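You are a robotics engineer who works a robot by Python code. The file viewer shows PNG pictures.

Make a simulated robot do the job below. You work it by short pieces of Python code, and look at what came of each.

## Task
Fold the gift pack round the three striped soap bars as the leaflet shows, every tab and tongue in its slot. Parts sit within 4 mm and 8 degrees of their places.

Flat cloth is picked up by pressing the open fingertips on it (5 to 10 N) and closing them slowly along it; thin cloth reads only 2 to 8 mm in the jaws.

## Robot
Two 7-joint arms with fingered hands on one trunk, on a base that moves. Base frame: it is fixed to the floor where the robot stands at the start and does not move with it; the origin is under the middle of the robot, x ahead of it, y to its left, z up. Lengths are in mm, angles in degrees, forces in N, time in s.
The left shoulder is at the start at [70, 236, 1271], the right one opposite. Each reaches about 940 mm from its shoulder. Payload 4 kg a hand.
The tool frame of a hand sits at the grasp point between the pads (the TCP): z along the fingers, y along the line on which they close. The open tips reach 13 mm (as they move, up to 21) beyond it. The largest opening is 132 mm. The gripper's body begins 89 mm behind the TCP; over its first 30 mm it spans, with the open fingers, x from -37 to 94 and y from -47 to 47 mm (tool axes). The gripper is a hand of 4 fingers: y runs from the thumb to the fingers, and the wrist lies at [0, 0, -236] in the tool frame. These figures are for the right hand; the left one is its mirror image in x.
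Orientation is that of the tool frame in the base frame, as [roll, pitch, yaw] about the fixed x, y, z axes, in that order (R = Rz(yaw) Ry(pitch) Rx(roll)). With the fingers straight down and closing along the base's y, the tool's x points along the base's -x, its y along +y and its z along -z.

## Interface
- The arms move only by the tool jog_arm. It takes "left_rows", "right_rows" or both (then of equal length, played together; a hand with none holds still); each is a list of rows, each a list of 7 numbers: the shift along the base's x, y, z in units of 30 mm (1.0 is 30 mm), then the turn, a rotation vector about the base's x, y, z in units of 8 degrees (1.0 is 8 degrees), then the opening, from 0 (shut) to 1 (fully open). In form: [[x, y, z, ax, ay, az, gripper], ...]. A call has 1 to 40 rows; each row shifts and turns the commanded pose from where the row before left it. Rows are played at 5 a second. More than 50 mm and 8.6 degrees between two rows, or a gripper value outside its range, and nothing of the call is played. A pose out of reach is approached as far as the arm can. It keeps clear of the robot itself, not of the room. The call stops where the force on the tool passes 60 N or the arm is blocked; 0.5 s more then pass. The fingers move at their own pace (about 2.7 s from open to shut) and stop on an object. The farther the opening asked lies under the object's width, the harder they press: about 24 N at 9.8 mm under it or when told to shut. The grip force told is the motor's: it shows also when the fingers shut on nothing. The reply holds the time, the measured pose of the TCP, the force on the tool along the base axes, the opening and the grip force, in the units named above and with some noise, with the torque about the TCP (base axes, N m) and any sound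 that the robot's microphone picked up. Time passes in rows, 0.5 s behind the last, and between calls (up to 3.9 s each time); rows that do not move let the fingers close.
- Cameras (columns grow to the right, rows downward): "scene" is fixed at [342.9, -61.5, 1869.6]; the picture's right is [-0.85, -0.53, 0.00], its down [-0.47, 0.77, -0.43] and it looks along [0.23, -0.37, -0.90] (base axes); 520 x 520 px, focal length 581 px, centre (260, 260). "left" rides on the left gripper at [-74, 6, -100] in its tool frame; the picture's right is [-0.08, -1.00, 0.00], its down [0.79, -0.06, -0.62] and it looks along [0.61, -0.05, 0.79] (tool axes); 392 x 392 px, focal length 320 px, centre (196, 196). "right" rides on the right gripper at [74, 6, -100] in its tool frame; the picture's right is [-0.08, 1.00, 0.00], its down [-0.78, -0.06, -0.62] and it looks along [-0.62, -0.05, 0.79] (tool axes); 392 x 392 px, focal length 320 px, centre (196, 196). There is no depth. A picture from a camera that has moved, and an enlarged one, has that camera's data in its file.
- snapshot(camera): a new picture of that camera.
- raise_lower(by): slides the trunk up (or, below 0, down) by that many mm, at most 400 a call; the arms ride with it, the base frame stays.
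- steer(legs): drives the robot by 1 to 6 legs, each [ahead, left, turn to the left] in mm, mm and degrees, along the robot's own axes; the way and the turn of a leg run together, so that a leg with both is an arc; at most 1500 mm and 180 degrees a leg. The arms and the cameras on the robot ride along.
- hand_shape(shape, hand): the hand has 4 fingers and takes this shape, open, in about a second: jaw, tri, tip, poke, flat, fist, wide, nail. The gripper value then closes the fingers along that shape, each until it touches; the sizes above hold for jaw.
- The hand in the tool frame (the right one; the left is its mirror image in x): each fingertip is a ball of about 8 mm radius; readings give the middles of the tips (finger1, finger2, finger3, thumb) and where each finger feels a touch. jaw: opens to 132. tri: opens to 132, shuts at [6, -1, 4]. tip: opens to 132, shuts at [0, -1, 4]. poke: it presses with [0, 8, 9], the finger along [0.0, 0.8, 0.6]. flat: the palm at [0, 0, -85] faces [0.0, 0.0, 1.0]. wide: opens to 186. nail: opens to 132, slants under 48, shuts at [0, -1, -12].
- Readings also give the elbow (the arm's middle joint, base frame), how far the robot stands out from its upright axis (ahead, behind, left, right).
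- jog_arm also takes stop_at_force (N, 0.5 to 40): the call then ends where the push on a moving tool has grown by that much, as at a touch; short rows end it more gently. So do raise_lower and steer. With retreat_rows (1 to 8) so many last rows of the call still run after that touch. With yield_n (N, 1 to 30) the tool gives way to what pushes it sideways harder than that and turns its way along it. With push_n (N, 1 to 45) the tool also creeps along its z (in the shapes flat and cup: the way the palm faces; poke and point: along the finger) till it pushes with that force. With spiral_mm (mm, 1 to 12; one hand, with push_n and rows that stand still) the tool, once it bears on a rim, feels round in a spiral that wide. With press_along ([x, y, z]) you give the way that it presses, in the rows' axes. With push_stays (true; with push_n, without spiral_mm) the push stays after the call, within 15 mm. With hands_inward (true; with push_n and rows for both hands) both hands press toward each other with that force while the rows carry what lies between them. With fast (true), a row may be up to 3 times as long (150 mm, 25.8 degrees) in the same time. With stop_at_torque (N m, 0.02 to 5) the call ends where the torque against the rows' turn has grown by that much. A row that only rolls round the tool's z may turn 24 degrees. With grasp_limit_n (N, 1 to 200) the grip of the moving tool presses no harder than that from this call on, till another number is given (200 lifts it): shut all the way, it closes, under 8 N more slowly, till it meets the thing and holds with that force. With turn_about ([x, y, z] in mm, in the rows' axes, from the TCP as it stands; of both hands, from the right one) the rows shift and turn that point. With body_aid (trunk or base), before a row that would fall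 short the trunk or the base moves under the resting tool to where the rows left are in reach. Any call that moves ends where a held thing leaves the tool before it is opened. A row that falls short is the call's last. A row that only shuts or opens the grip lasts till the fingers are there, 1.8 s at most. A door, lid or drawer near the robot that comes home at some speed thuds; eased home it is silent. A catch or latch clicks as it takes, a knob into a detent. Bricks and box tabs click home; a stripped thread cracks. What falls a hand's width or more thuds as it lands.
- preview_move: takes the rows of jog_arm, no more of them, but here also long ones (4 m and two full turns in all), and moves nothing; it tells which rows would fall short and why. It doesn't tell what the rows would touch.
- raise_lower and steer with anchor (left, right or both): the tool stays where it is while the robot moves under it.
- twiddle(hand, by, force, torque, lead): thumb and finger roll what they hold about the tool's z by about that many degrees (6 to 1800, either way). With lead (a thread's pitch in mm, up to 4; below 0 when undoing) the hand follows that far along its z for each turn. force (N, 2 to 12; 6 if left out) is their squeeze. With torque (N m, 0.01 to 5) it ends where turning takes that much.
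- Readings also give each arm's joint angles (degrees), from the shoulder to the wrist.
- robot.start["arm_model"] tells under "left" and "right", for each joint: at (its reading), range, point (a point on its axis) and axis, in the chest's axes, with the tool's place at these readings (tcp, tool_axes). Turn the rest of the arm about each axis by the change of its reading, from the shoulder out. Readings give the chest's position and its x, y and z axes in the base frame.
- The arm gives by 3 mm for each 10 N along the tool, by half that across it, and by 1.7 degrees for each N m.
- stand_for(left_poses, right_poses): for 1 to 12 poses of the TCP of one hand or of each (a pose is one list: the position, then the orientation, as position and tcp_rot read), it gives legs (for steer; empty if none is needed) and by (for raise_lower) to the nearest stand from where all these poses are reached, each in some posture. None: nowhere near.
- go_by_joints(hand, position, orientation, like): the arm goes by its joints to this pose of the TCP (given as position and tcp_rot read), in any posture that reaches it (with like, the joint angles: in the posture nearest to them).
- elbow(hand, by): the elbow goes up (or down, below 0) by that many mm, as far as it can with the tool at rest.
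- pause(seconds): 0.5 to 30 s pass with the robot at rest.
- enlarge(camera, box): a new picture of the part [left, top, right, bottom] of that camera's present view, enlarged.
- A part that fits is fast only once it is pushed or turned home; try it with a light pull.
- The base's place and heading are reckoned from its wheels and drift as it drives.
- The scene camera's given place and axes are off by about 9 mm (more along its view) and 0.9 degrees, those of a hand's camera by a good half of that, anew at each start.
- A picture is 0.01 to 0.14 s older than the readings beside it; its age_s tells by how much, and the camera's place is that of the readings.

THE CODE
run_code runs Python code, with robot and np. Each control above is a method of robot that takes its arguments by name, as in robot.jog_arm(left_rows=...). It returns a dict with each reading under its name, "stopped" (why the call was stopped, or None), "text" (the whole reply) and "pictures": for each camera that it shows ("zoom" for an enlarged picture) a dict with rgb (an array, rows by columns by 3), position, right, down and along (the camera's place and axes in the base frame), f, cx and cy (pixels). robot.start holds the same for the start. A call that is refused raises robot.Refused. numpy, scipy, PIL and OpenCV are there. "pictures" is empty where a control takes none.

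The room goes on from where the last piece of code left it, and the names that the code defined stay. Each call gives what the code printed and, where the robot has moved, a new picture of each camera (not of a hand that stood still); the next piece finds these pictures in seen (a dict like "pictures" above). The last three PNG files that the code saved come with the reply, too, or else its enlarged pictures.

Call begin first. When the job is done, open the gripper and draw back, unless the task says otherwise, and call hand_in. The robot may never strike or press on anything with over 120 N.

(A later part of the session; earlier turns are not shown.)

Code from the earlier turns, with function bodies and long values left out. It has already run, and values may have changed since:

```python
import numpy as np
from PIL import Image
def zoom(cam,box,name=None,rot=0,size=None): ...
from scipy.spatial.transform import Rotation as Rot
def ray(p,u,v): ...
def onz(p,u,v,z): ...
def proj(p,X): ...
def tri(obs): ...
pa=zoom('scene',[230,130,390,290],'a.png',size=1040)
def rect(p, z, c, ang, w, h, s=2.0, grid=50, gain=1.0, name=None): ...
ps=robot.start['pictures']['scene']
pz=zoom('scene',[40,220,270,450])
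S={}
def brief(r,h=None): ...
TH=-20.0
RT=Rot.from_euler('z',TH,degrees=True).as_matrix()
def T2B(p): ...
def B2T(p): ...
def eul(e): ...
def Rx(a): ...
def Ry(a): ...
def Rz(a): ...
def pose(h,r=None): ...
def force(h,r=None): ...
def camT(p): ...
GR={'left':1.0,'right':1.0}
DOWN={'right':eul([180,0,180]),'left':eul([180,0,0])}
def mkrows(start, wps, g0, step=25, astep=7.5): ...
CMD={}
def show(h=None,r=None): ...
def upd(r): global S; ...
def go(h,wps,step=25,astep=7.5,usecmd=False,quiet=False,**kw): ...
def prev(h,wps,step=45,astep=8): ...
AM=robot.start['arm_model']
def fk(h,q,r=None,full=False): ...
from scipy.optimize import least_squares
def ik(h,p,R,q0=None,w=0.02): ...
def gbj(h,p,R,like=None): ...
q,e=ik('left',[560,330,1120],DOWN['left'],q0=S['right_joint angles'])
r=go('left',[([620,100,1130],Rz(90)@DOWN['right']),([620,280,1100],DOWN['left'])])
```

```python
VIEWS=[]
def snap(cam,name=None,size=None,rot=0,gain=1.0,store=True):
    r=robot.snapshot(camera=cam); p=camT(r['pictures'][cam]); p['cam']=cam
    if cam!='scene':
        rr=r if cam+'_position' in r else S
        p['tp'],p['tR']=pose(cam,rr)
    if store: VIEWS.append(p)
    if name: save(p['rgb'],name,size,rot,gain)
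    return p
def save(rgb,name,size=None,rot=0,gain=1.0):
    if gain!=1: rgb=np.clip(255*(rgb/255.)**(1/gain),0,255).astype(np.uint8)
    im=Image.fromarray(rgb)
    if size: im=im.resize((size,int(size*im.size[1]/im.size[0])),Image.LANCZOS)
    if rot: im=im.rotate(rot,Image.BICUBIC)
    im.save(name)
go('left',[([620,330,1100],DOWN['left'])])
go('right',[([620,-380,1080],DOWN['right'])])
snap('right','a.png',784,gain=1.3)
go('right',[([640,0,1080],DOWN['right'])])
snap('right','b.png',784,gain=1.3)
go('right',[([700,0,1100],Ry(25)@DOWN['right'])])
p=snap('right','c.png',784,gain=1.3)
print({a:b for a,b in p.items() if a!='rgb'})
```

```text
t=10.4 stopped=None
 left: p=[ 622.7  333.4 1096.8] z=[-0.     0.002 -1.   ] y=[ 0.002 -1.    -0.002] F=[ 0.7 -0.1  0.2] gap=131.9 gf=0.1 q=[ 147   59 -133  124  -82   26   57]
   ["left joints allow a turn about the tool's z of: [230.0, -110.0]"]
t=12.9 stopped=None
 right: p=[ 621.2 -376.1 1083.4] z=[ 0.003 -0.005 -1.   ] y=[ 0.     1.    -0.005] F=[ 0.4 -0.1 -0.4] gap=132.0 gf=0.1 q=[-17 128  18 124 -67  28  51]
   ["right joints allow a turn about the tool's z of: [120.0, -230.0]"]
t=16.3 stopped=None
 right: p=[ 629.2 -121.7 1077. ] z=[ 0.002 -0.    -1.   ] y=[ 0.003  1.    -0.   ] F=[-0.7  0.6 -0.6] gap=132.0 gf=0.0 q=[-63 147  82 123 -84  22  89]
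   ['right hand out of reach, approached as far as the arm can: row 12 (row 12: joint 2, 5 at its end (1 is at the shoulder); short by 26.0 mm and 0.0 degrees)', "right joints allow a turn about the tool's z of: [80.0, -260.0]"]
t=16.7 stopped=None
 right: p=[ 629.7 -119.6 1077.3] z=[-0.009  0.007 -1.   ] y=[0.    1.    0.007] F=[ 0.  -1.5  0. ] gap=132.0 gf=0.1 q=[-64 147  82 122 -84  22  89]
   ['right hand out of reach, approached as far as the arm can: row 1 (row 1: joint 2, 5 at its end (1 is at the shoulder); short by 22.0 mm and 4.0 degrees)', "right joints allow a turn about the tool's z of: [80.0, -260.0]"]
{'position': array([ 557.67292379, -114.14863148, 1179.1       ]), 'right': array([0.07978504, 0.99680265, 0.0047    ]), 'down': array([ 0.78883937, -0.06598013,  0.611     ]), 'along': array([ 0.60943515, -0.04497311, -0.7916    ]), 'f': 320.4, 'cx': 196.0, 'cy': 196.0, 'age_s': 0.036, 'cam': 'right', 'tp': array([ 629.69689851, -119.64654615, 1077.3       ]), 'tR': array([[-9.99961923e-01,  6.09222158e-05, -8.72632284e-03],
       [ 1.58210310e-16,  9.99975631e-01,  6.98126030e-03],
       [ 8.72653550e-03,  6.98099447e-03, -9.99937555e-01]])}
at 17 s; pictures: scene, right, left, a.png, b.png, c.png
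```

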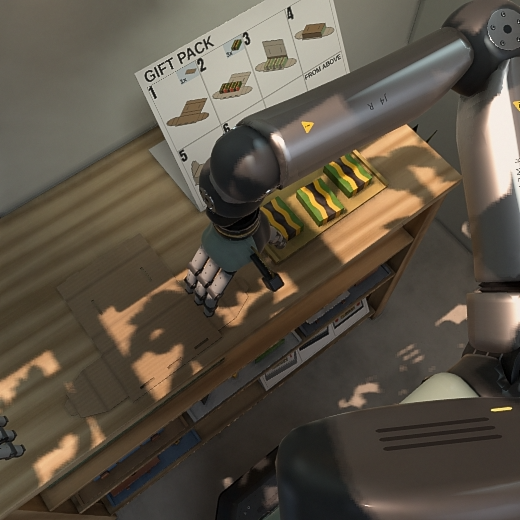

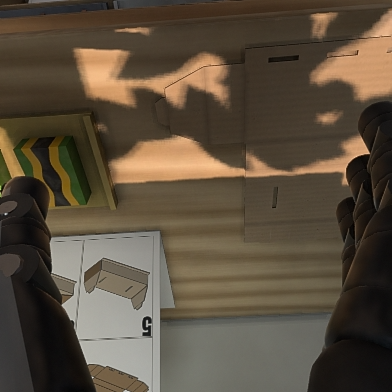

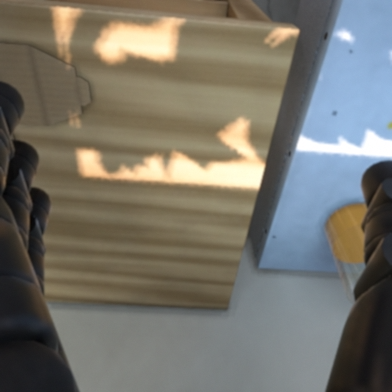

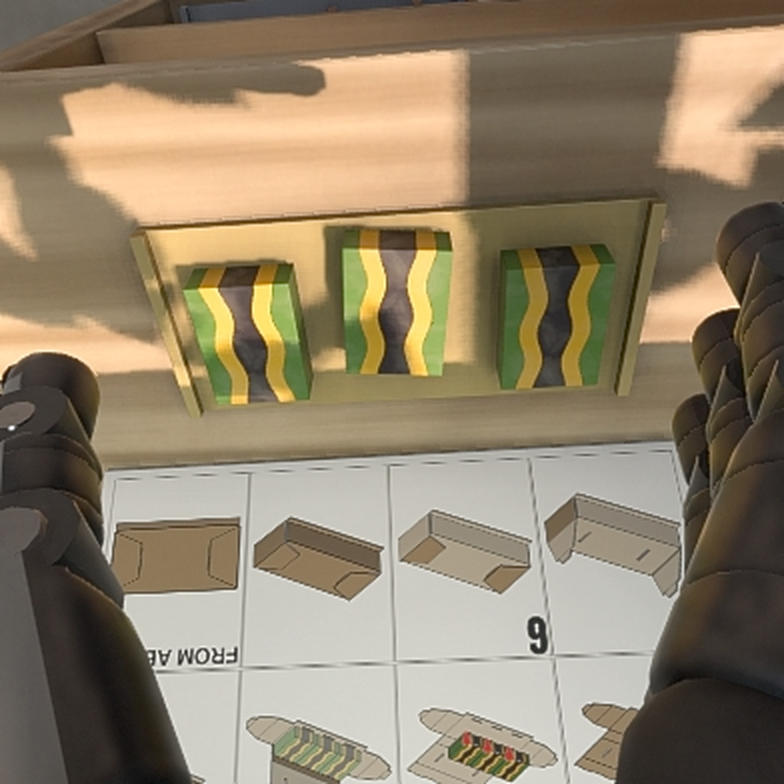

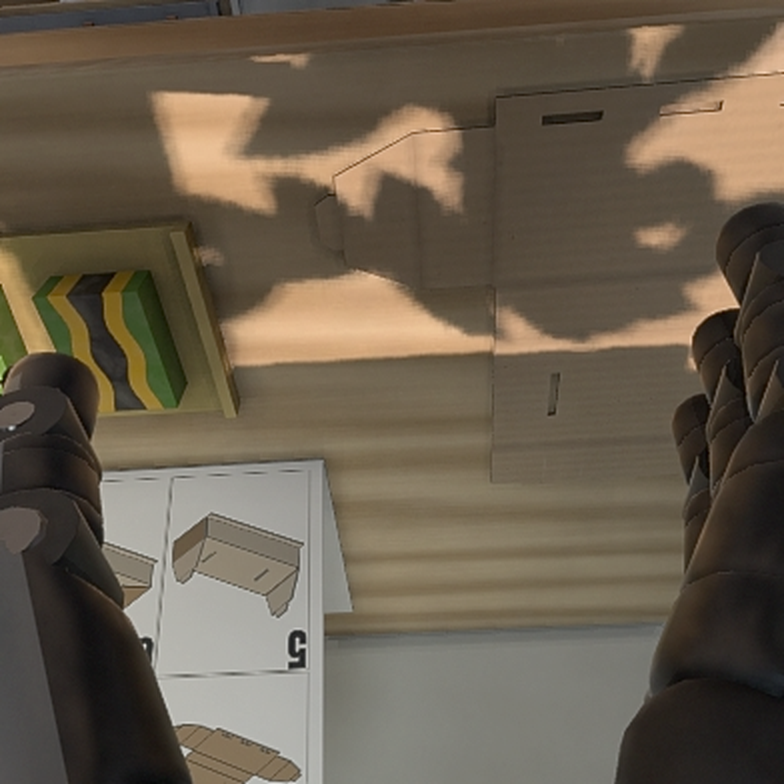

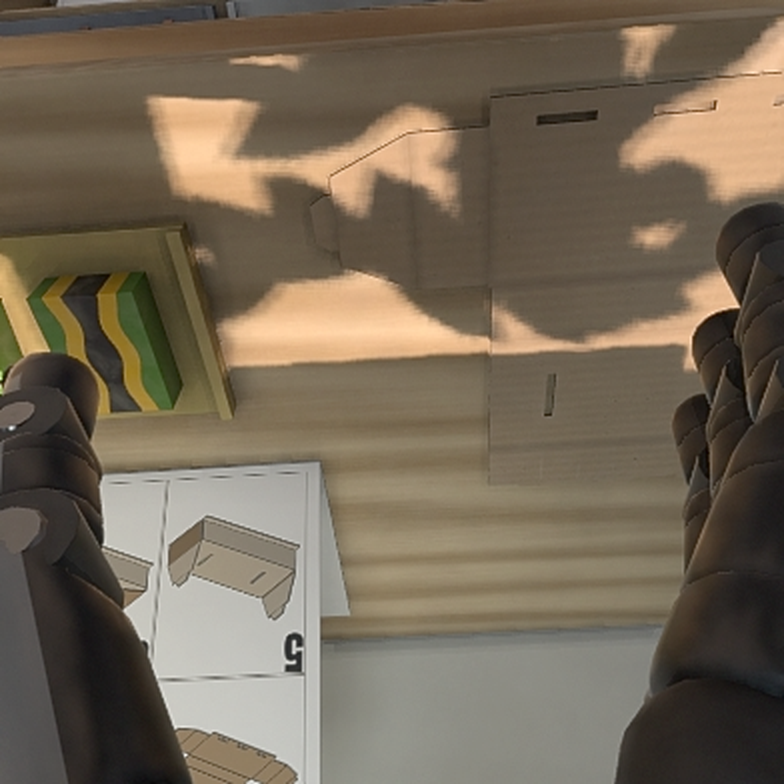

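```python
go('right',[([620,-300,1060],DOWN['right'])])
r=upd(robot.pause(seconds=1));show()
r=upd(robot.raise_lower(by=150));show();print(r['chest position'],r['trunk travel left (down, up)'])
go('right',[([620,-300,1060],DOWN['right'])])
go('left',[([620,330,1080],DOWN['left'])])
r=upd(robot.pause(seconds=1));show()
print(r['text'])
```

```text
t=19.5 stopped=None
 right: p=[ 617.8 -303.5 1061.4] z=[ 0.     0.003 -1.   ] y=[0.002 1.    0.003] F=[ 0.6 -0.6 -0.6] gap=132.0 gf=0.1 q=[-33 126  40 128 -70  23  65]
   ["right joints allow a turn about the tool's z of: [100.0, -240.0]"]
t=20.5 stopped=None
 left: p=[ 622.9  334.2 1097.7] z=[-0.     0.002 -1.   ] y=[ 0.002 -1.    -0.002] F=[0.5 0.3 0. ] gap=131.9 gf=0.1 q=[ 147   59 -133  124  -82   26   57]
 right: p=[ 618.  -303.4 1061.4] z=[ 0.     0.003 -1.   ] y=[0.002 1.    0.003] F=[ 0.3 -0.3 -0.5] gap=132.0 gf=0.1 q=[-33 126  40 128 -70  23  65]
t=22.9 stopped=None
 left: p=[ 624.   334.5 1246.2] z=[-0.002  0.002 -1.   ] y=[ 0.002 -1.    -0.002] F=[-0.6 -0.  -0.1] gap=131.9 gf=0.1 q=[ 147   59 -133  124  -82   26   57]
 right: p=[ 618.7 -304.3 1209.7] z=[-0.002  0.003 -1.   ] y=[0.002 1.    0.003] F=[-0.2 -0.4 -0.7] gap=132.0 gf=0.1 q=[-33 126  39 128 -70  23  65]
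[194.6, -70.5, 1419.1] [-900.0, 40.0]
t=24.5 stopped=None
 right: p=[ 619.8 -300.3 1062.1] z=[-0.002  0.003 -1.   ] y=[0.002 1.    0.003] F=[-0.2  0.8  0. ] gap=132.0 gf=0.1 q=[-54 130  33 126 -55   3  65]
   ["right joints allow a turn about the tool's z of: [110.0, -240.0]"]
t=27.1 stopped=None
 left: p=[ 621.4  328.6 1080.1] z=[-0.     0.002 -1.   ] y=[ 0.002 -1.    -0.002] F=[-0.4  0.1  0.9] gap=131.9 gf=0.0 q=[ 119   62 -132  125  -70    2   59]
   ["left joints allow a turn about the tool's z of: [230.0, -110.0]"]
t=28.1 stopped=None
 left: p=[ 621.5  328.5 1080.1] z=[-0.     0.002 -1.   ] y=[ 0.002 -1.    -0.002] F=[ 0.2 -0.8  0.6] gap=131.9 gf=0.1 q=[ 119   62 -132  125  -70    2   59]
 right: p=[ 620.  -300.2 1062.4] z=[ 0.     0.003 -1.   ] y=[0.002 1.    0.003] F=[-0.2 -0.2  0.7] gap=132.0 gf=0.0 q=[-54 129  34 126 -56   3  65]
t: 28.1
left_position: [696.4, 96.1, 1080.1]
left_tcp_rot: [-179.9, 0.0, -19.9]
left_force: [-0.1, -0.8, 0.6]
left_mean force: [0.2, 0.0, -0.22]
left_moment: [-0.01, 0.04, -0.02]
left_finger_gap: 131.9
left_gripper_force: 0.1
left_shape: jaw
left_fingertips: [[-23.7, 73.7, 4.9], [0.3, 73.6, 5.2], [22.9, 73.8, 5.5], [-0.1, -77.0, 4.4]]
left_joint angles: [119.4, 61.7, -131.6, 124.6, -70.0, 2.5, 58.6]
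left_elbow: [599.7, 346.5, 1487.9]
right_position: [479.9, -494.1, 1062.4]
right_tcp_rot: [179.8, 0.0, 159.9]
right_force: [-0.3, -0.1, 0.7]
right_mean force: [0.3, 0.0, -0.04]
right_moment: [0.02, 0.03, -0.03]
right_finger_gap: 132.0
right_gripper_force: 0.0
right_shape: jaw
right_fingertips: [[23.1, 74.0, 5.2], [0.9, 74.3, 5.7], [-22.6, 74.0, 5.0], [0.0, -75.2, 3.8]]
right_joint angles: [-54.4, 128.9, 34.1, 125.6, -56.0, 3.0, 64.7]
right_elbow: [279.6, -628.3, 1534.9]
trunk travel left (down, up): [-900.0, 40.0]
robot x, y, heading: [189.6, -65.8, -20.1]
stands out: [471.0, 288.0, 611.0, 578.0]
chest position: [195.5, -70.5, 1417.7]
chest axes: [[0.9396, -0.3422, -0.003], [0.3422, 0.9396, -0.0001], [0.0029, -0.0009, 1.0]]
at 28 s; pictures: scene, right, left
```

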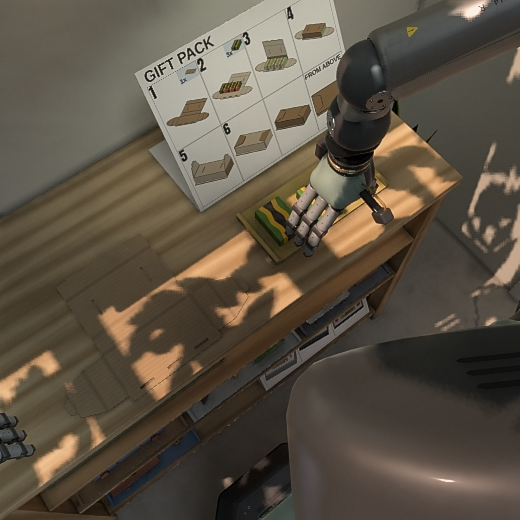

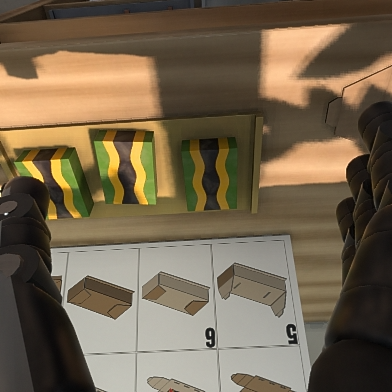

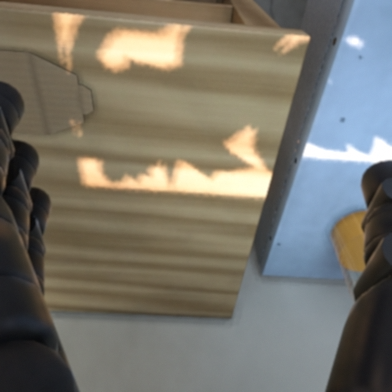

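```python
VIEWS.clear()
D=DOWN['right']
poses=[([620,-300,1060],D),([640,-400,1020],D),([660,-470,1050],Rz(30)@D),([690,-370,1040],Ry(20)@D),([660,-280,1030],Rz(-35)@D),([620,-330,1000],Ry(-15)@Rx(-12)@D),
([640,-150,1030],Rz(15)@D),([670,0,1060],D),([740,0,1060],Ry(20)@D),([700,-40,1020],Rz(45)@D),([740,-30,1040],Rz(80)@D),([680,20,1020],Rz(-30)@D)]
ims=[]
for p,R in poses:
    r=go('right',[(p,R)],quiet=True)
    upd(robot.pause(seconds=0.5))
    v=snap('right');ims.append(v['rgb']);print(v['tp'].round(1),r['stopped'],'reach' in r['text'])
def sheet(ims,n,name,gain=1.3):
    while len(ims)%n: ims=ims+[ims[0]*0]
    save(np.vstack([np.hstack(ims[i:i+n]) for i in range(0,len(ims),n)]),name,gain=gain)
sheet(ims,4,'a.png')
```

```text
[ 619.7 -300.9 1058.6] None False
[ 639.4 -398.4 1019.1] None False
[ 661.9 -472.2 1051.2] None False
[ 687.8 -367.2 1041.7] None False
[ 660.6 -282.1 1030.7] None False
[ 620.8 -329.2  998.9] None False
[ 629.7 -228.7 1015.9] None True
[ 631.6 -224.9 1018.1] None True
[ 631.2 -223.2 1018.4] None True
[ 633.  -222.4 1019.2] None True
[ 634.7 -218.5 1021.6] None True
[ 635.6 -216.6 1021. ] None True
at 47 s; pictures: scene, right, a.png
```

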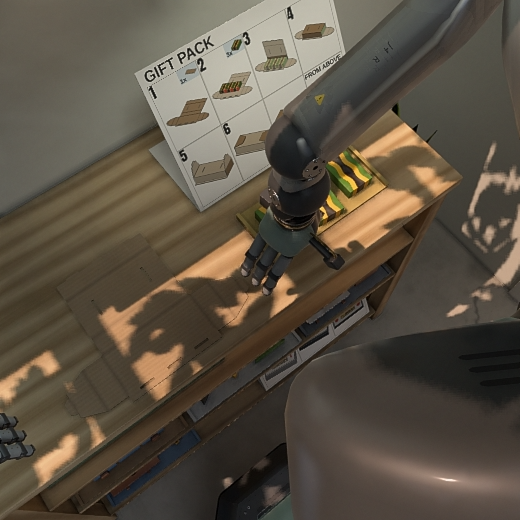

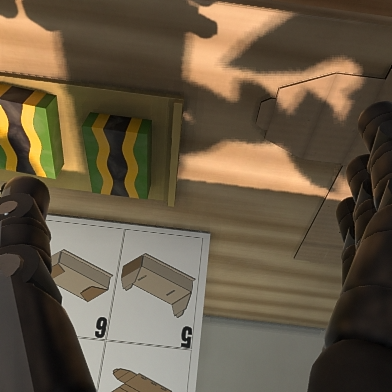

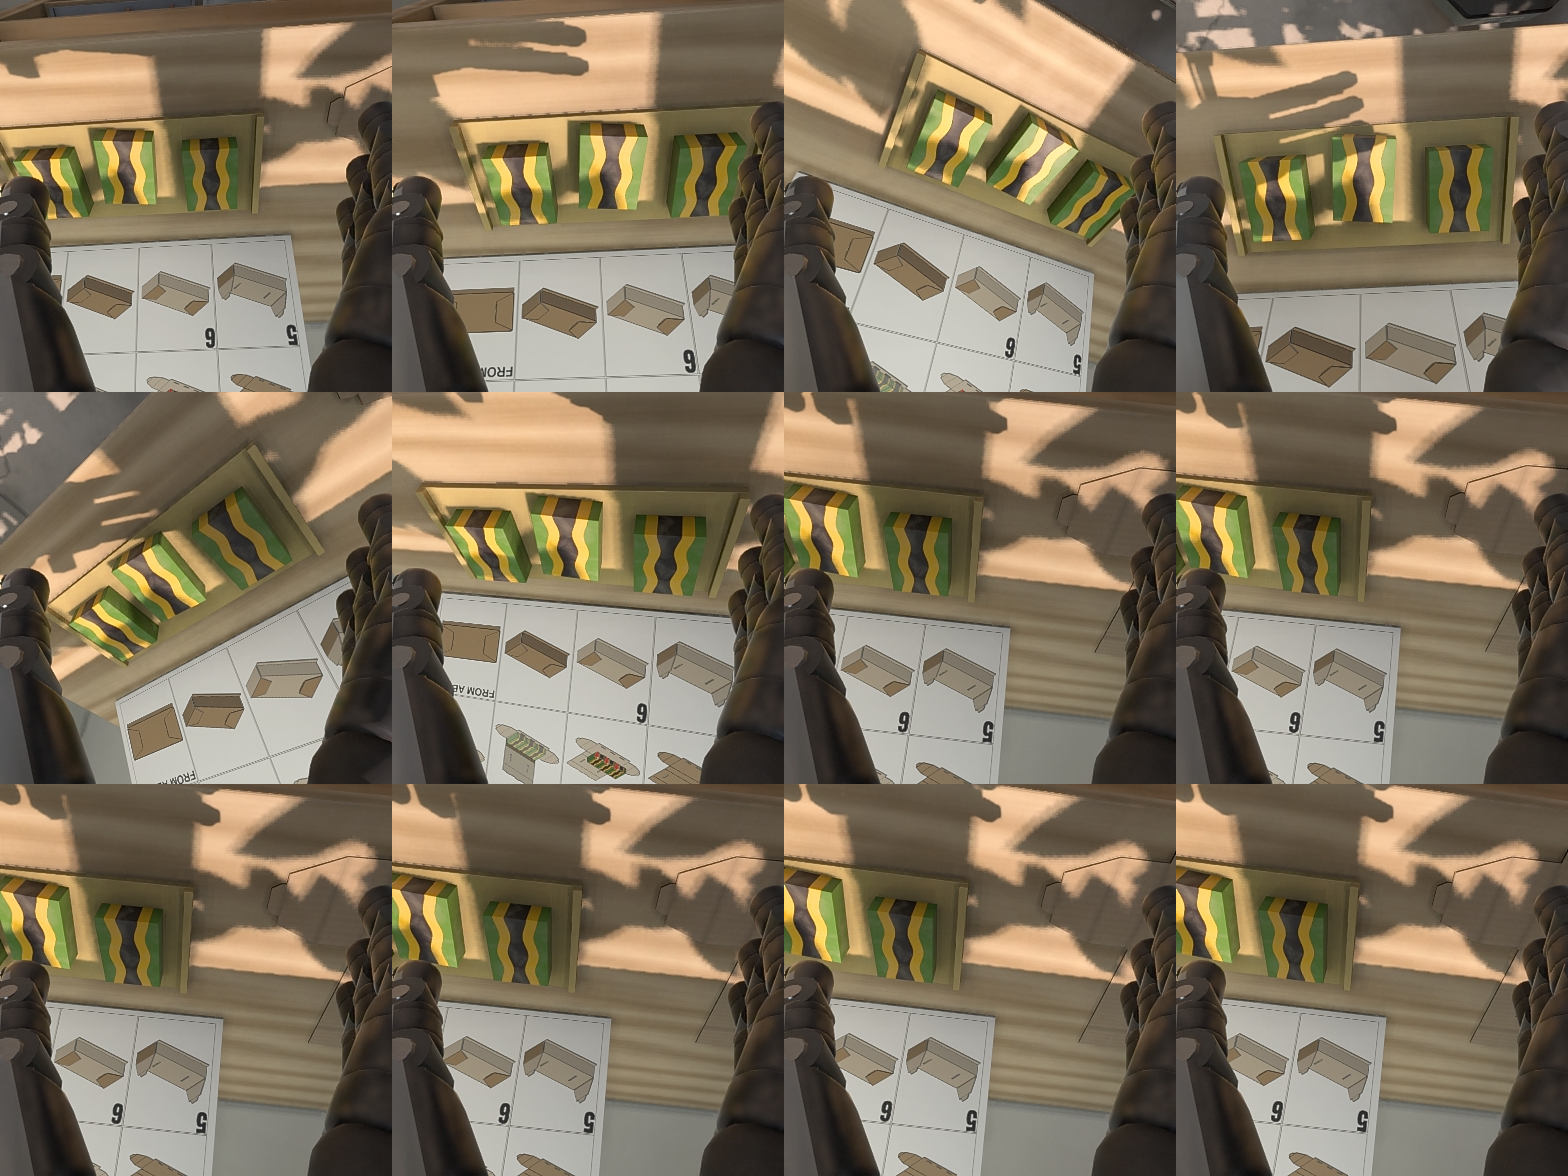

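```python
show('right',r)
print(r['text'])
for tgt,R in [([670,0,1060],D),([690,0,900],D),([690,0,900],Rz(-90)@D),([690,0,900],Rz(90)@D),([850,0,900],D)]:
    for q0 in [S['right_joint angles'],[60,60,-60,110,-50,0,0],[119,62,-132,125,-70,2,59],[0,60,0,100,0,0,0]]:
        q,e=ik('right',tgt,R,q0);print(tgt,q.round(),round(e,1),fk('right',q,full=True)[2][3].round())
```

```text
t=46.9 stopped=None
 right: p=[ 635.6 -216.6 1020.9] z=[ 0.106 -0.059 -0.993] y=[-0.169  0.983 -0.076] F=[ 0.2 -0.  -0.5] gap=132.0 gf=0.1 q=[-67 147  40 125 -52 -10  72]
   ['right hand out of reach, approached as far as the arm can: row 1 (row 1: joint 1, 2 at its end (1 is at the shoulder); short by 24.0 mm and 4.0 degrees)', "right joints allow a turn about the tool's z of: [100.0, -240.0]"]
t: 46.9
left_position: [695.5, 97.3, 1081.6]
left_tcp_rot: [-180.0, 0.0, -19.9]
left_force: [0.3, -0.4, 0.1]
left_moment: [0.0, 0.02, 0.01]
left_finger_gap: 131.9
left_gripper_force: 0.1
left_shape: jaw
left_fingertips: [[-23.7, 73.7, 4.9], [0.3, 73.6, 5.2], [22.9, 73.8, 5.5], [-0.1, -77.0, 4.4]]
left_joint angles: [118.8, 61.6, -131.8, 124.4, -69.5, 2.0, 58.5]
left_elbow: [601.9, 345.1, 1493.8]
right_position: [523.2, -420.9, 1020.9]
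right_tcp_rot: [-175.6, 5.4, 170.2]
right_force: [0.2, -0.1, -0.5]
right_moment: [0.02, 0.0, 0.0]
right_finger_gap: 132.0
right_gripper_force: 0.1
right_shape: jaw
right_fingertips: [[23.1, 74.0, 5.2], [0.9, 74.3, 5.7], [-22.6, 74.0, 5.0], [0.0, -75.2, 3.8]]
right_joint angles: [-66.7, 146.8, 40.1, 124.9, -51.8, -9.6, 72.2]
right_elbow: [383.5, -576.1, 1519.7]
right hand out of reach, approached as far as the arm can: row 1 (row 1: joint 1, 2 at its end (1 is at the shoulder); short by 24.0 mm and 4.0 degrees)
right joints allow a turn about the tool's z of: [100.0, -240.0]
trunk travel left (down, up): [-900.0, 40.0]
robot x, y, heading: [189.6, -65.8, -20.1]
stands out: [472.0, 288.0, 612.0, 489.0]
chest position: [196.0, -69.0, 1422.5]
chest axes: [[0.9396, -0.3422, -0.0032], [0.3422, 0.9396, -0.0005], [0.0032, -0.0006, 1.0]]
[670, 0, 1060] [-64. 145.  49. 125. -33.   1.  84.] 101.5 [ 551. -410. 1536.]
[670, 0, 1060] [ 89.  12. -98.  98. -82.  -2.  85.] 0.0 [ 620. -274. 1415.]
[670, 0, 1060] [ 102.    9. -114.  101.  -66.    7.   91.] 0.0 [ 617. -257. 1481.]
[670, 0, 1060] [ 89.  12. -98.  98. -82.  -2.  85.] 0.0 [ 620. -274. 1415.]
[690, 0, 900] [-64. 145.  29. 123. -14.  -5.  73.] 193.1 [ 550. -417. 1528.]
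[690, 0, 900] [ 61.   9. -84.  74. -82. -28.  61.] 0.0 [ 580. -256. 1256.]
[690, 0, 900] [  83.    4. -121.   81.  -57.   -2.   78.] 0.0 [ 619. -226. 1367.]
[690, 0, 900] [ 60.   9. -84.  74. -82. -28.  61.] 0.0 [ 579. -256. 1255.]
[690, 0, 900] [-64. 145.  29. 123. -14.  -5. 163.] 193.2 [ 550. -417. 1528.]
[690, 0, 900] [ 60.   9. -84.  74. -82. -28. 151.] 0.0 [ 579. -256. 1255.]
[690, 0, 900] [  76.    7. -109.   78.  -67.  -10.  162.] 0.0 [ 610. -244. 1329.]
[690, 0, 900] [  13.   -6.  -31.   87.    9. -102.   23.] 0.0 [ 380. -178. 1095.]
[690, 0, 900] [-64. 145.  29. 123. -14.  -5. -17.] 193.1 [ 550. -417. 1528.]
[690, 0, 900] [ 68.   9. -96.  76. -75. -19. -24.] 0.0 [ 596. -254. 1290.]
[690, 0, 900] [  92.   -3. -136.   83.  -44.    6.   -2.] 0.0 [ 621. -193. 1411.]
[690, 0, 900] [ 60.   9. -84.  74. -82. -28. -29.] 0.0 [ 579. -256. 1255.]
[850, 0, 900] [-64. 145.  31. 111. -13.  -1.  69.] 238.8 [ 550. -416. 1528.]
[850, 0, 900] [ 57. -11. -26.  19. -49. -68. -20.] 0.1 [ 574. -149. 1264.]
[850, 0, 900] [  75.  -19. -145.   20.  -51.   38.   60.] 2.1 [ 580. -102. 1314.]
[850, 0, 900] [ 46. -12. -16.  36. -28. -82. -42.] 0.0 [ 539. -149. 1212.]
at 47 s; pictures: none, as the robot has not moved
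```

```python
pS=camT(ps)
print(onz(pS,440,215,0),onz(pS,520,285,0),onz(pS,462,182,875),onz(pS,0,215,875),onz(pS,150,145,875))
go('right',[([600,-450,1100],D)])
for tgt in [[600,-450,1100],[600,-380,1100],[620,-300,1100]]:
    q,e=ik('right',tgt,D,[100,70,-110,120,-65,0,50]);print(q.round(),e)
    qs=np.array(S['right_joint angles'])
    print([fk('right',qs+(q-qs)*s)[0].round().tolist() for s in np.linspace(0,1,7)])
```

```text
[  777.99620534 -1133.83082762     0.        ] [ 4.06788632e+02 -1.14911382e+03  2.27373675e-13] [ 600.9943951  -666.26589065  875.        ] [1112.14816187  105.63566822  875.        ] [1070.15227875 -220.43308373  875.        ]
t=50.6 stopped=None
 right: p=[ 602.2 -449.  1101.8] z=[ 0.002 -0.    -1.   ] y=[ 0.002  1.    -0.   ] F=[-0.   0.1  0.2] gap=132.0 gf=0.0 q=[-29 107  17 118 -72   7  36]
   ["right joints allow a turn about the tool's z of: [130.0, -210.0]"]
[ 129.   81. -135.  116.  -82.    3.   34.] 0.020765023856334393
[[599.0, -448.0, 1104.0], [574.0, -484.0, 1105.0], [560.0, -484.0, 1090.0], [562.0, -460.0, 1074.0], [575.0, -435.0, 1068.0], [590.0, -428.0, 1077.0], [600.0, -450.0, 1100.0]]
[ 113.   75. -118.  124.  -82.    2.   48.] 0.006094725445279859
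[[599.0, -448.0, 1104.0], [573.0, -469.0, 1100.0], [560.0, -455.0, 1084.0], [563.0, -418.0, 1070.0], [575.0, -382.0, 1067.0], [588.0, -365.0, 1077.0], [600.0, -380.0, 1100.0]]
[ 106.   62. -110.  125.  -80.    2.   62.] 0.004390086348809216
[[599.0, -448.0, 1104.0], [574.0, -455.0, 1091.0], [567.0, -419.0, 1070.0], [576.0, -361.0, 1058.0], [590.0, -306.0, 1060.0], [603.0, -281.0, 1074.0], [620.0, -300.0, 1100.0]]
at 51 s; pictures: scene, right
```

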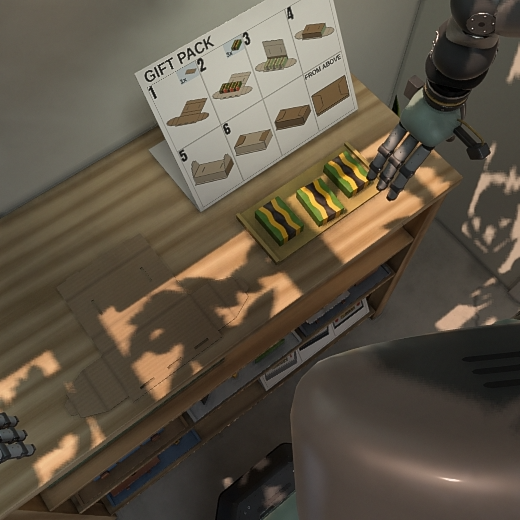

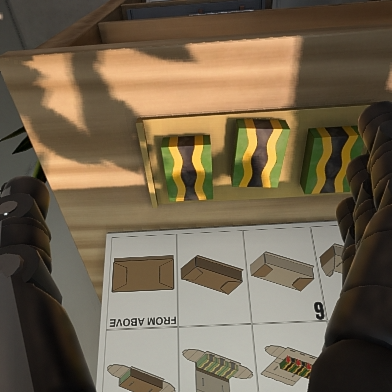

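```python
gbj('right',[600,-380,1100],D,like=[115,73,-120,124,-80,2,48])
del VIEWS[7:]
if S['right_joint angles'][0]>50:
    ims=[]
    for p,R in poses[6:]+[([700,-100,1060],Rz(60)@D),([700,-330,1040],Rz(-70)@D)]:
        r=go('right',[(p,R)],quiet=True)
        upd(robot.pause(seconds=0.5))
        v=snap('right');ims.append(v['rgb']);print(v['tp'].round(1),r['stopped'],'reach' in r['text'],np.round(r['right_joint angles']))
    sheet(ims,4,'a.png')
```

```text
t=57.0 stopped=None
 right: p=[ 600.  -379.5 1099.8] z=[ 0.002  0.003 -1.   ] y=[0.003 1.    0.003] F=[ 0.1  0.  -0.2] gap=132.0 gf=0.0 q=[ 106   76 -114  124  -81   -1   47]
[ 641.  -149.6 1030.4] None False [  97.   34. -115.  117.  -69.   -4.   66.]
[6.7090e+02 4.0000e-01 1.0605e+03] None False [ 100.   10. -110.  101.  -71.    6.   90.]
[ 737.9   -3.1 1056.3] None False [  99.   -6. -125.   58.  -74.   43.   61.]
[ 699.6  -40.8 1022.3] None False [ 105.    9. -126.   98.  -55.   10.   42.]
[ 739.4  -26.6 1039.9] None False [ 107.    5. -129.   90.  -53.   17.    4.]
[ 679.9   19.6 1021.8] None False [  94.    7. -109.   94.  -71.    2.  117.]
[ 699.7 -100.7 1059.7] None False [ 108.   21. -122.  106.  -61.   10.   22.]
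[ 703.  -329.1 1038.2] None False [ 103.   54. -120.  104.  -69.    2.  119.]
at 84 s; pictures: scene, right, a.png
```

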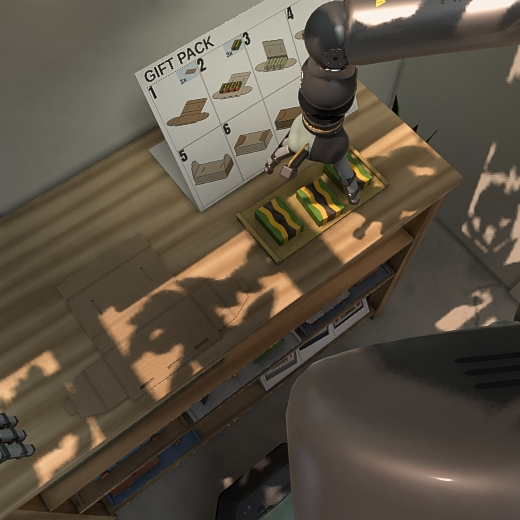

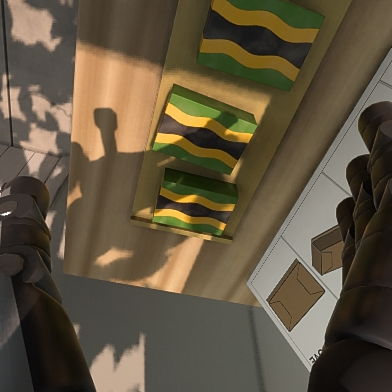

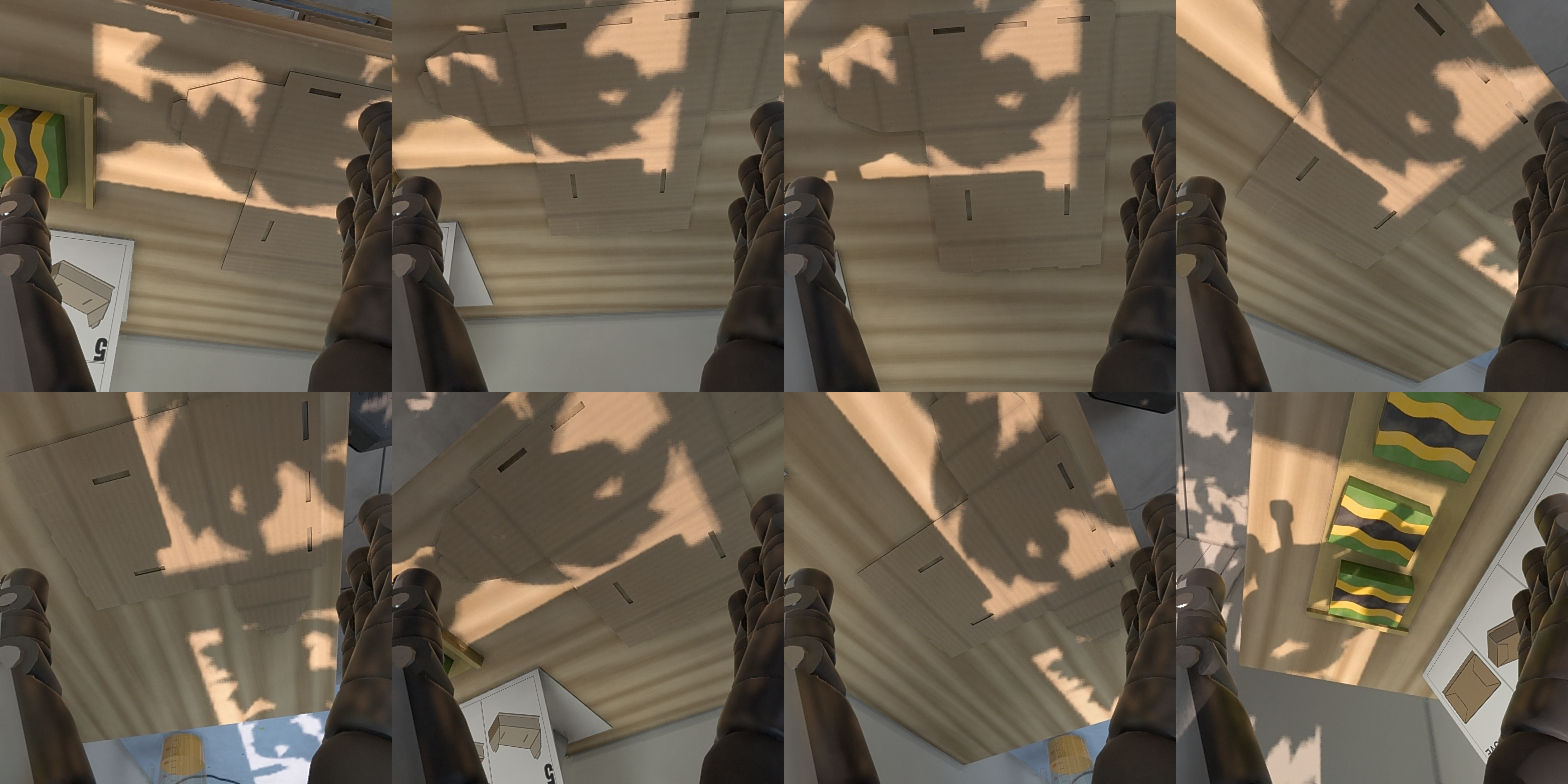

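```python
CAL={'right':np.zeros(6),'left':np.zeros(6),'scene':np.zeros(6)}
def cc(p,cal=None):
    c=(cal or CAL)[p['cam']]
    M=np.array([p['right'],p['down'],p['along']]).T
    U,_,Vt=np.linalg.svd(M);M=U@Vt
    M2=M@Rot.from_rotvec(np.radians(c[3:6])).as_matrix()
    q=dict(p);q['position']=p['position']+M@c[:3];q['right'],q['down'],q['along']=M2.T
    return q
man={'lidR':{7:(267,230),8:(182,185),9:(184,205),10:(131,168),11:(111,85),12:(231,200),13:(147,172)},
'lidL':{8:(271,180),9:(283,200),10:(210,219),11:(150,179),12:(325,152),13:(198,227)},
'frR':{7:(325,93),8:(158,27),9:(165,31),10:(253,19),11:(305,28),12:(120,68),13:(281,83)},
's1FL':{0:(237,210),3:(317,234),4:(289,168),5:(301,203),6:(162,203)},
's1FR':{0:(185,211),1:(276,220),3:(249,234),4:(245,197),5:(243,200),6:(108,196)},
's3FR':{1:(104,226),2:(124,165),3:(74,242),4:(124,274),14:(154,220)},
'leaf':{0:(291,235),2:(310,273),6:(226,235),7:(134,240)}}
for k,v in man.items():
    print(k,*tri([(cc(VIEWS[i]),u+.5,w+.5) for i,(u,w) in v.items()]))
```

```text
lidR [816.17459541 -26.31067039 856.28166321] [5.4, 1.5, 3.1, 2.1, 4.2, 2.3, 1.8]
lidL [814.12624374  76.23772467 861.06632441] [0.5, 3.9, 2.1, 3.0, 3.0, 0.7]
frR [648.76452436 -30.25800213 855.73891339] [4.5, 2.0, 2.8, 1.9, 4.0, 2.0, 1.2]
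s1FL [ 782.85820801 -267.13390729  887.58791317] [1.9, 3.3, 5.9, 0.8, 3.6]
s1FR [ 788.75649582 -324.6554794   880.15608459] [1.8, 3.1, 3.3, 1.2, 4.1, 3.2]
s3FR [ 743.02741565 -475.64260403  924.62323215] [5.7, 22.5, 18.6, 23.5, 44.4]
leaf [ 869.56235952 -188.03638845  848.12775092] [1.8, 1.0, 0.7, 1.7]
at 84 s; pictures: none, as the robot has not moved
```

```python
def ba(obs,X0,cams=('right',),views=None,fs=0.7):
    views=views or VIEWS
    keys=list(obs);n=len(cams)
    def unpack(x):
        cal=dict(CAL)
        for i,c in enumerate(cams): cal[c]=x[6*i:6*i+6]
        return cal,x[6*n:].reshape(-1,3)
    def f(x):
        cal,X=unpack(x);vs={}
        res=[]
        for j,k in enumerate(keys):
            for i,uv in obs[k].items():
                if i not in vs: vs[i]=cc(views[i],cal)
                res.append(proj(vs[i],X[j])-uv)
        pri=[np.r_[cal[c][:3]/(8 if c=='scene' else 4),cal[c][3:]/(0.8 if c=='scene' else 0.5)]*0.7 for c in cams]
        return np.concatenate(res+pri)
    x0=np.r_[np.concatenate([CAL[c] for c in cams]),np.array([X0[k] for k in keys]).ravel()]
    s=least_squares(f,x0,loss='soft_l1',f_scale=fs,x_scale='jac',max_nfev=30)
    cal,X=unpack(s.x)
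    res=s.fun[:-6*n].reshape(-1,2)
    return cal,dict(zip(keys,X)),res
obs={k:{i:np.array(uv)+.5 for i,uv in v.items()} for k,v in man.items() if k!='s3FR'}
X0={k:tri([(cc(VIEWS[i]),*uv) for i,uv in v.items()])[0] for k,v in obs.items()}
cal,X,res=ba(obs,X0)
print(cal['right'].round(2),{k:v.round(1) for k,v in X.items()},np.sqrt((res**2).mean()))
print(np.linalg.norm(res,axis=1).round(1))
```

```text
[ 0.81 -3.34 -5.9   0.4  -0.03 -0.01] {'lidR': array([817.1, -26.5, 845.3]), 'lidL': array([816.8,  81.1, 846.4]), 'frR': array([642.2, -30.9, 846.6]), 's1FL': array([ 782.5, -264.7,  880.4]), 's1FR': array([ 786.4, -323.6,  874.3]), 'leaf': array([ 863.8, -187.8,  845.9])} 1.3087088527833748
[1.  0.9 1.8 0.3 1.  0.4 0.8 0.6 0.9 1.4 0.8 0.5 0.1 0.5 3.  1.  0.4 0.4
 0.4 0.7 1.3 5.3 4.3 0.5 1.2 2.  2.5 3.1 2.6 4.3 0.9 0.9 0.6 0.4 0.4]
at 84 s; pictures: none, as the robot has not moved
```

```python
CAL.update(cal)
def mos(views,z,c,w,h,s,n,name,gain=1.4,grid=20):
    sheet([rect(cc(v),z,c,0,w,h,s=s,grid=grid) for v in views],n,name,gain=gain)
mos([VIEWS[i] for i in (1,3,4,14)],880,(740,-380),300,160,2.5,2,'a.png')
mos([VIEWS[i] for i in (8,9,11,12)],846,(760,20),420,320,1.8,2,'b.png',grid=50)
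```

```text
at 84 s; pictures: a.png, b.png
```

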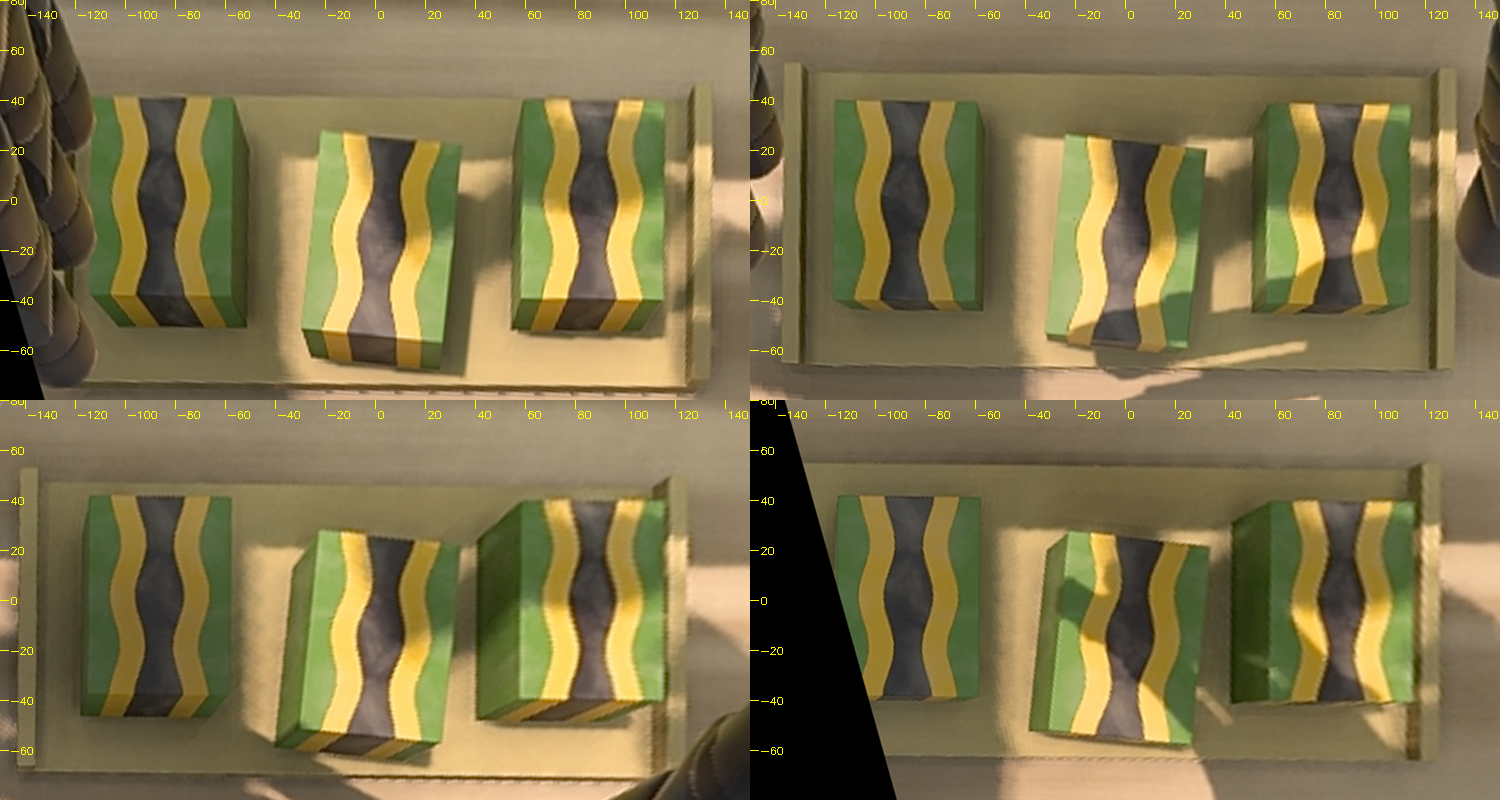

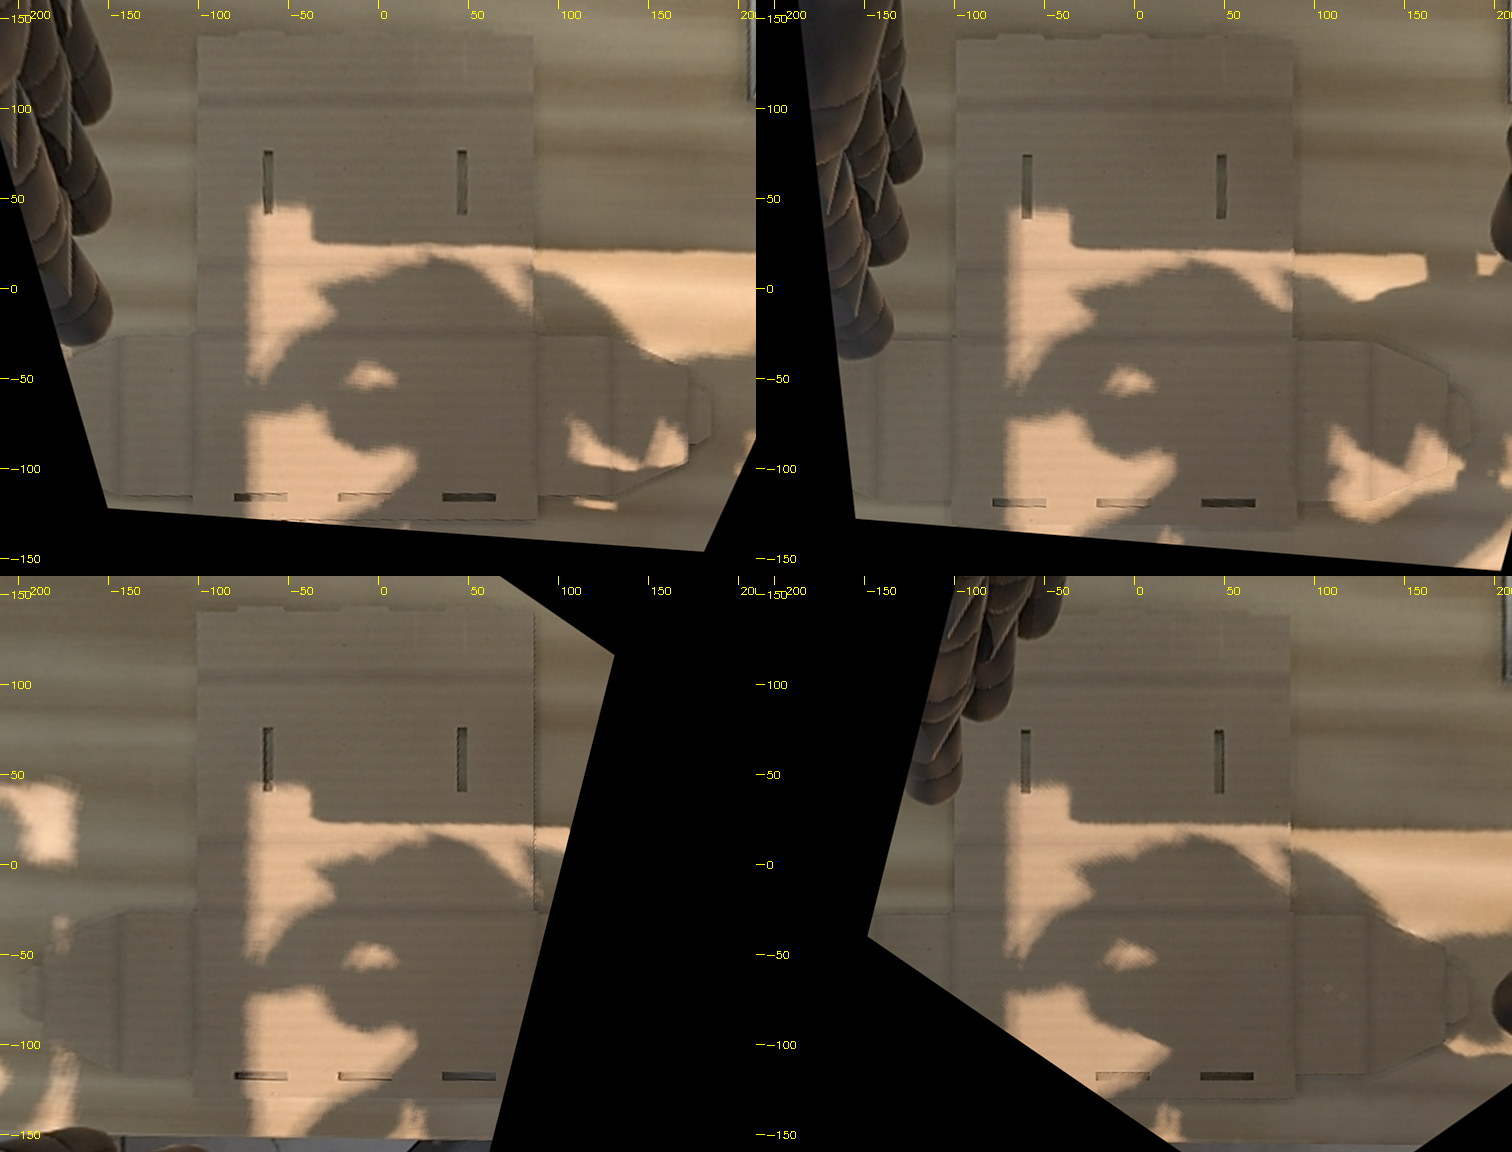

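```python
go('right',[([640,-380,1060],D)],quiet=True)
DL=DOWN['left']
for p,R in [([640,120,1030],DL),([690,20,1030],Rz(-20)@DL),([720,60,1020],Rz(-70)@DL),([720,30,1030],Ry(15)@Rz(15)@DL),([660,30,980],DL)]:
    r=go('left',[(p,R)],quiet=True);upd(robot.pause(seconds=0.5));v=snap('left');print(v['tp'].round(1),'reach' in r['text'])
go('left',[([620,330,1060],DL)],quiet=True)
def zoomT(cam,box,name=None,size=None,gain=1.0,rot=0):
    p=camT(robot.enlarge(camera=cam,box=[float(b) for b in box])['pictures']['zoom']);p['cam']=cam
    if name: save(p['rgb'],name,size,rot,gain)
    return p
for p in (pa,pz):
    q=camT(p);q['cam']='scene';VIEWS.append(q)
print(len(VIEWS))
mos([VIEWS[i] for i in (15,17,19,21)],846,(760,20),420,320,1.8,2,'b.png',grid=50)
mos([VIEWS[20]],880,(740,-380),360,200,2.5,1,'a.png')
```

```text
[ 639.1  119.6 1028.2] False
[ 688.7   20.  1032.2] False
[ 722.6   61.9 1018.7] False
[ 719.2   29.2 1028.8] False
[659.5  29.4 980.3] False
22
at 103 s; pictures: scene, right, left, b.png, a.png
```

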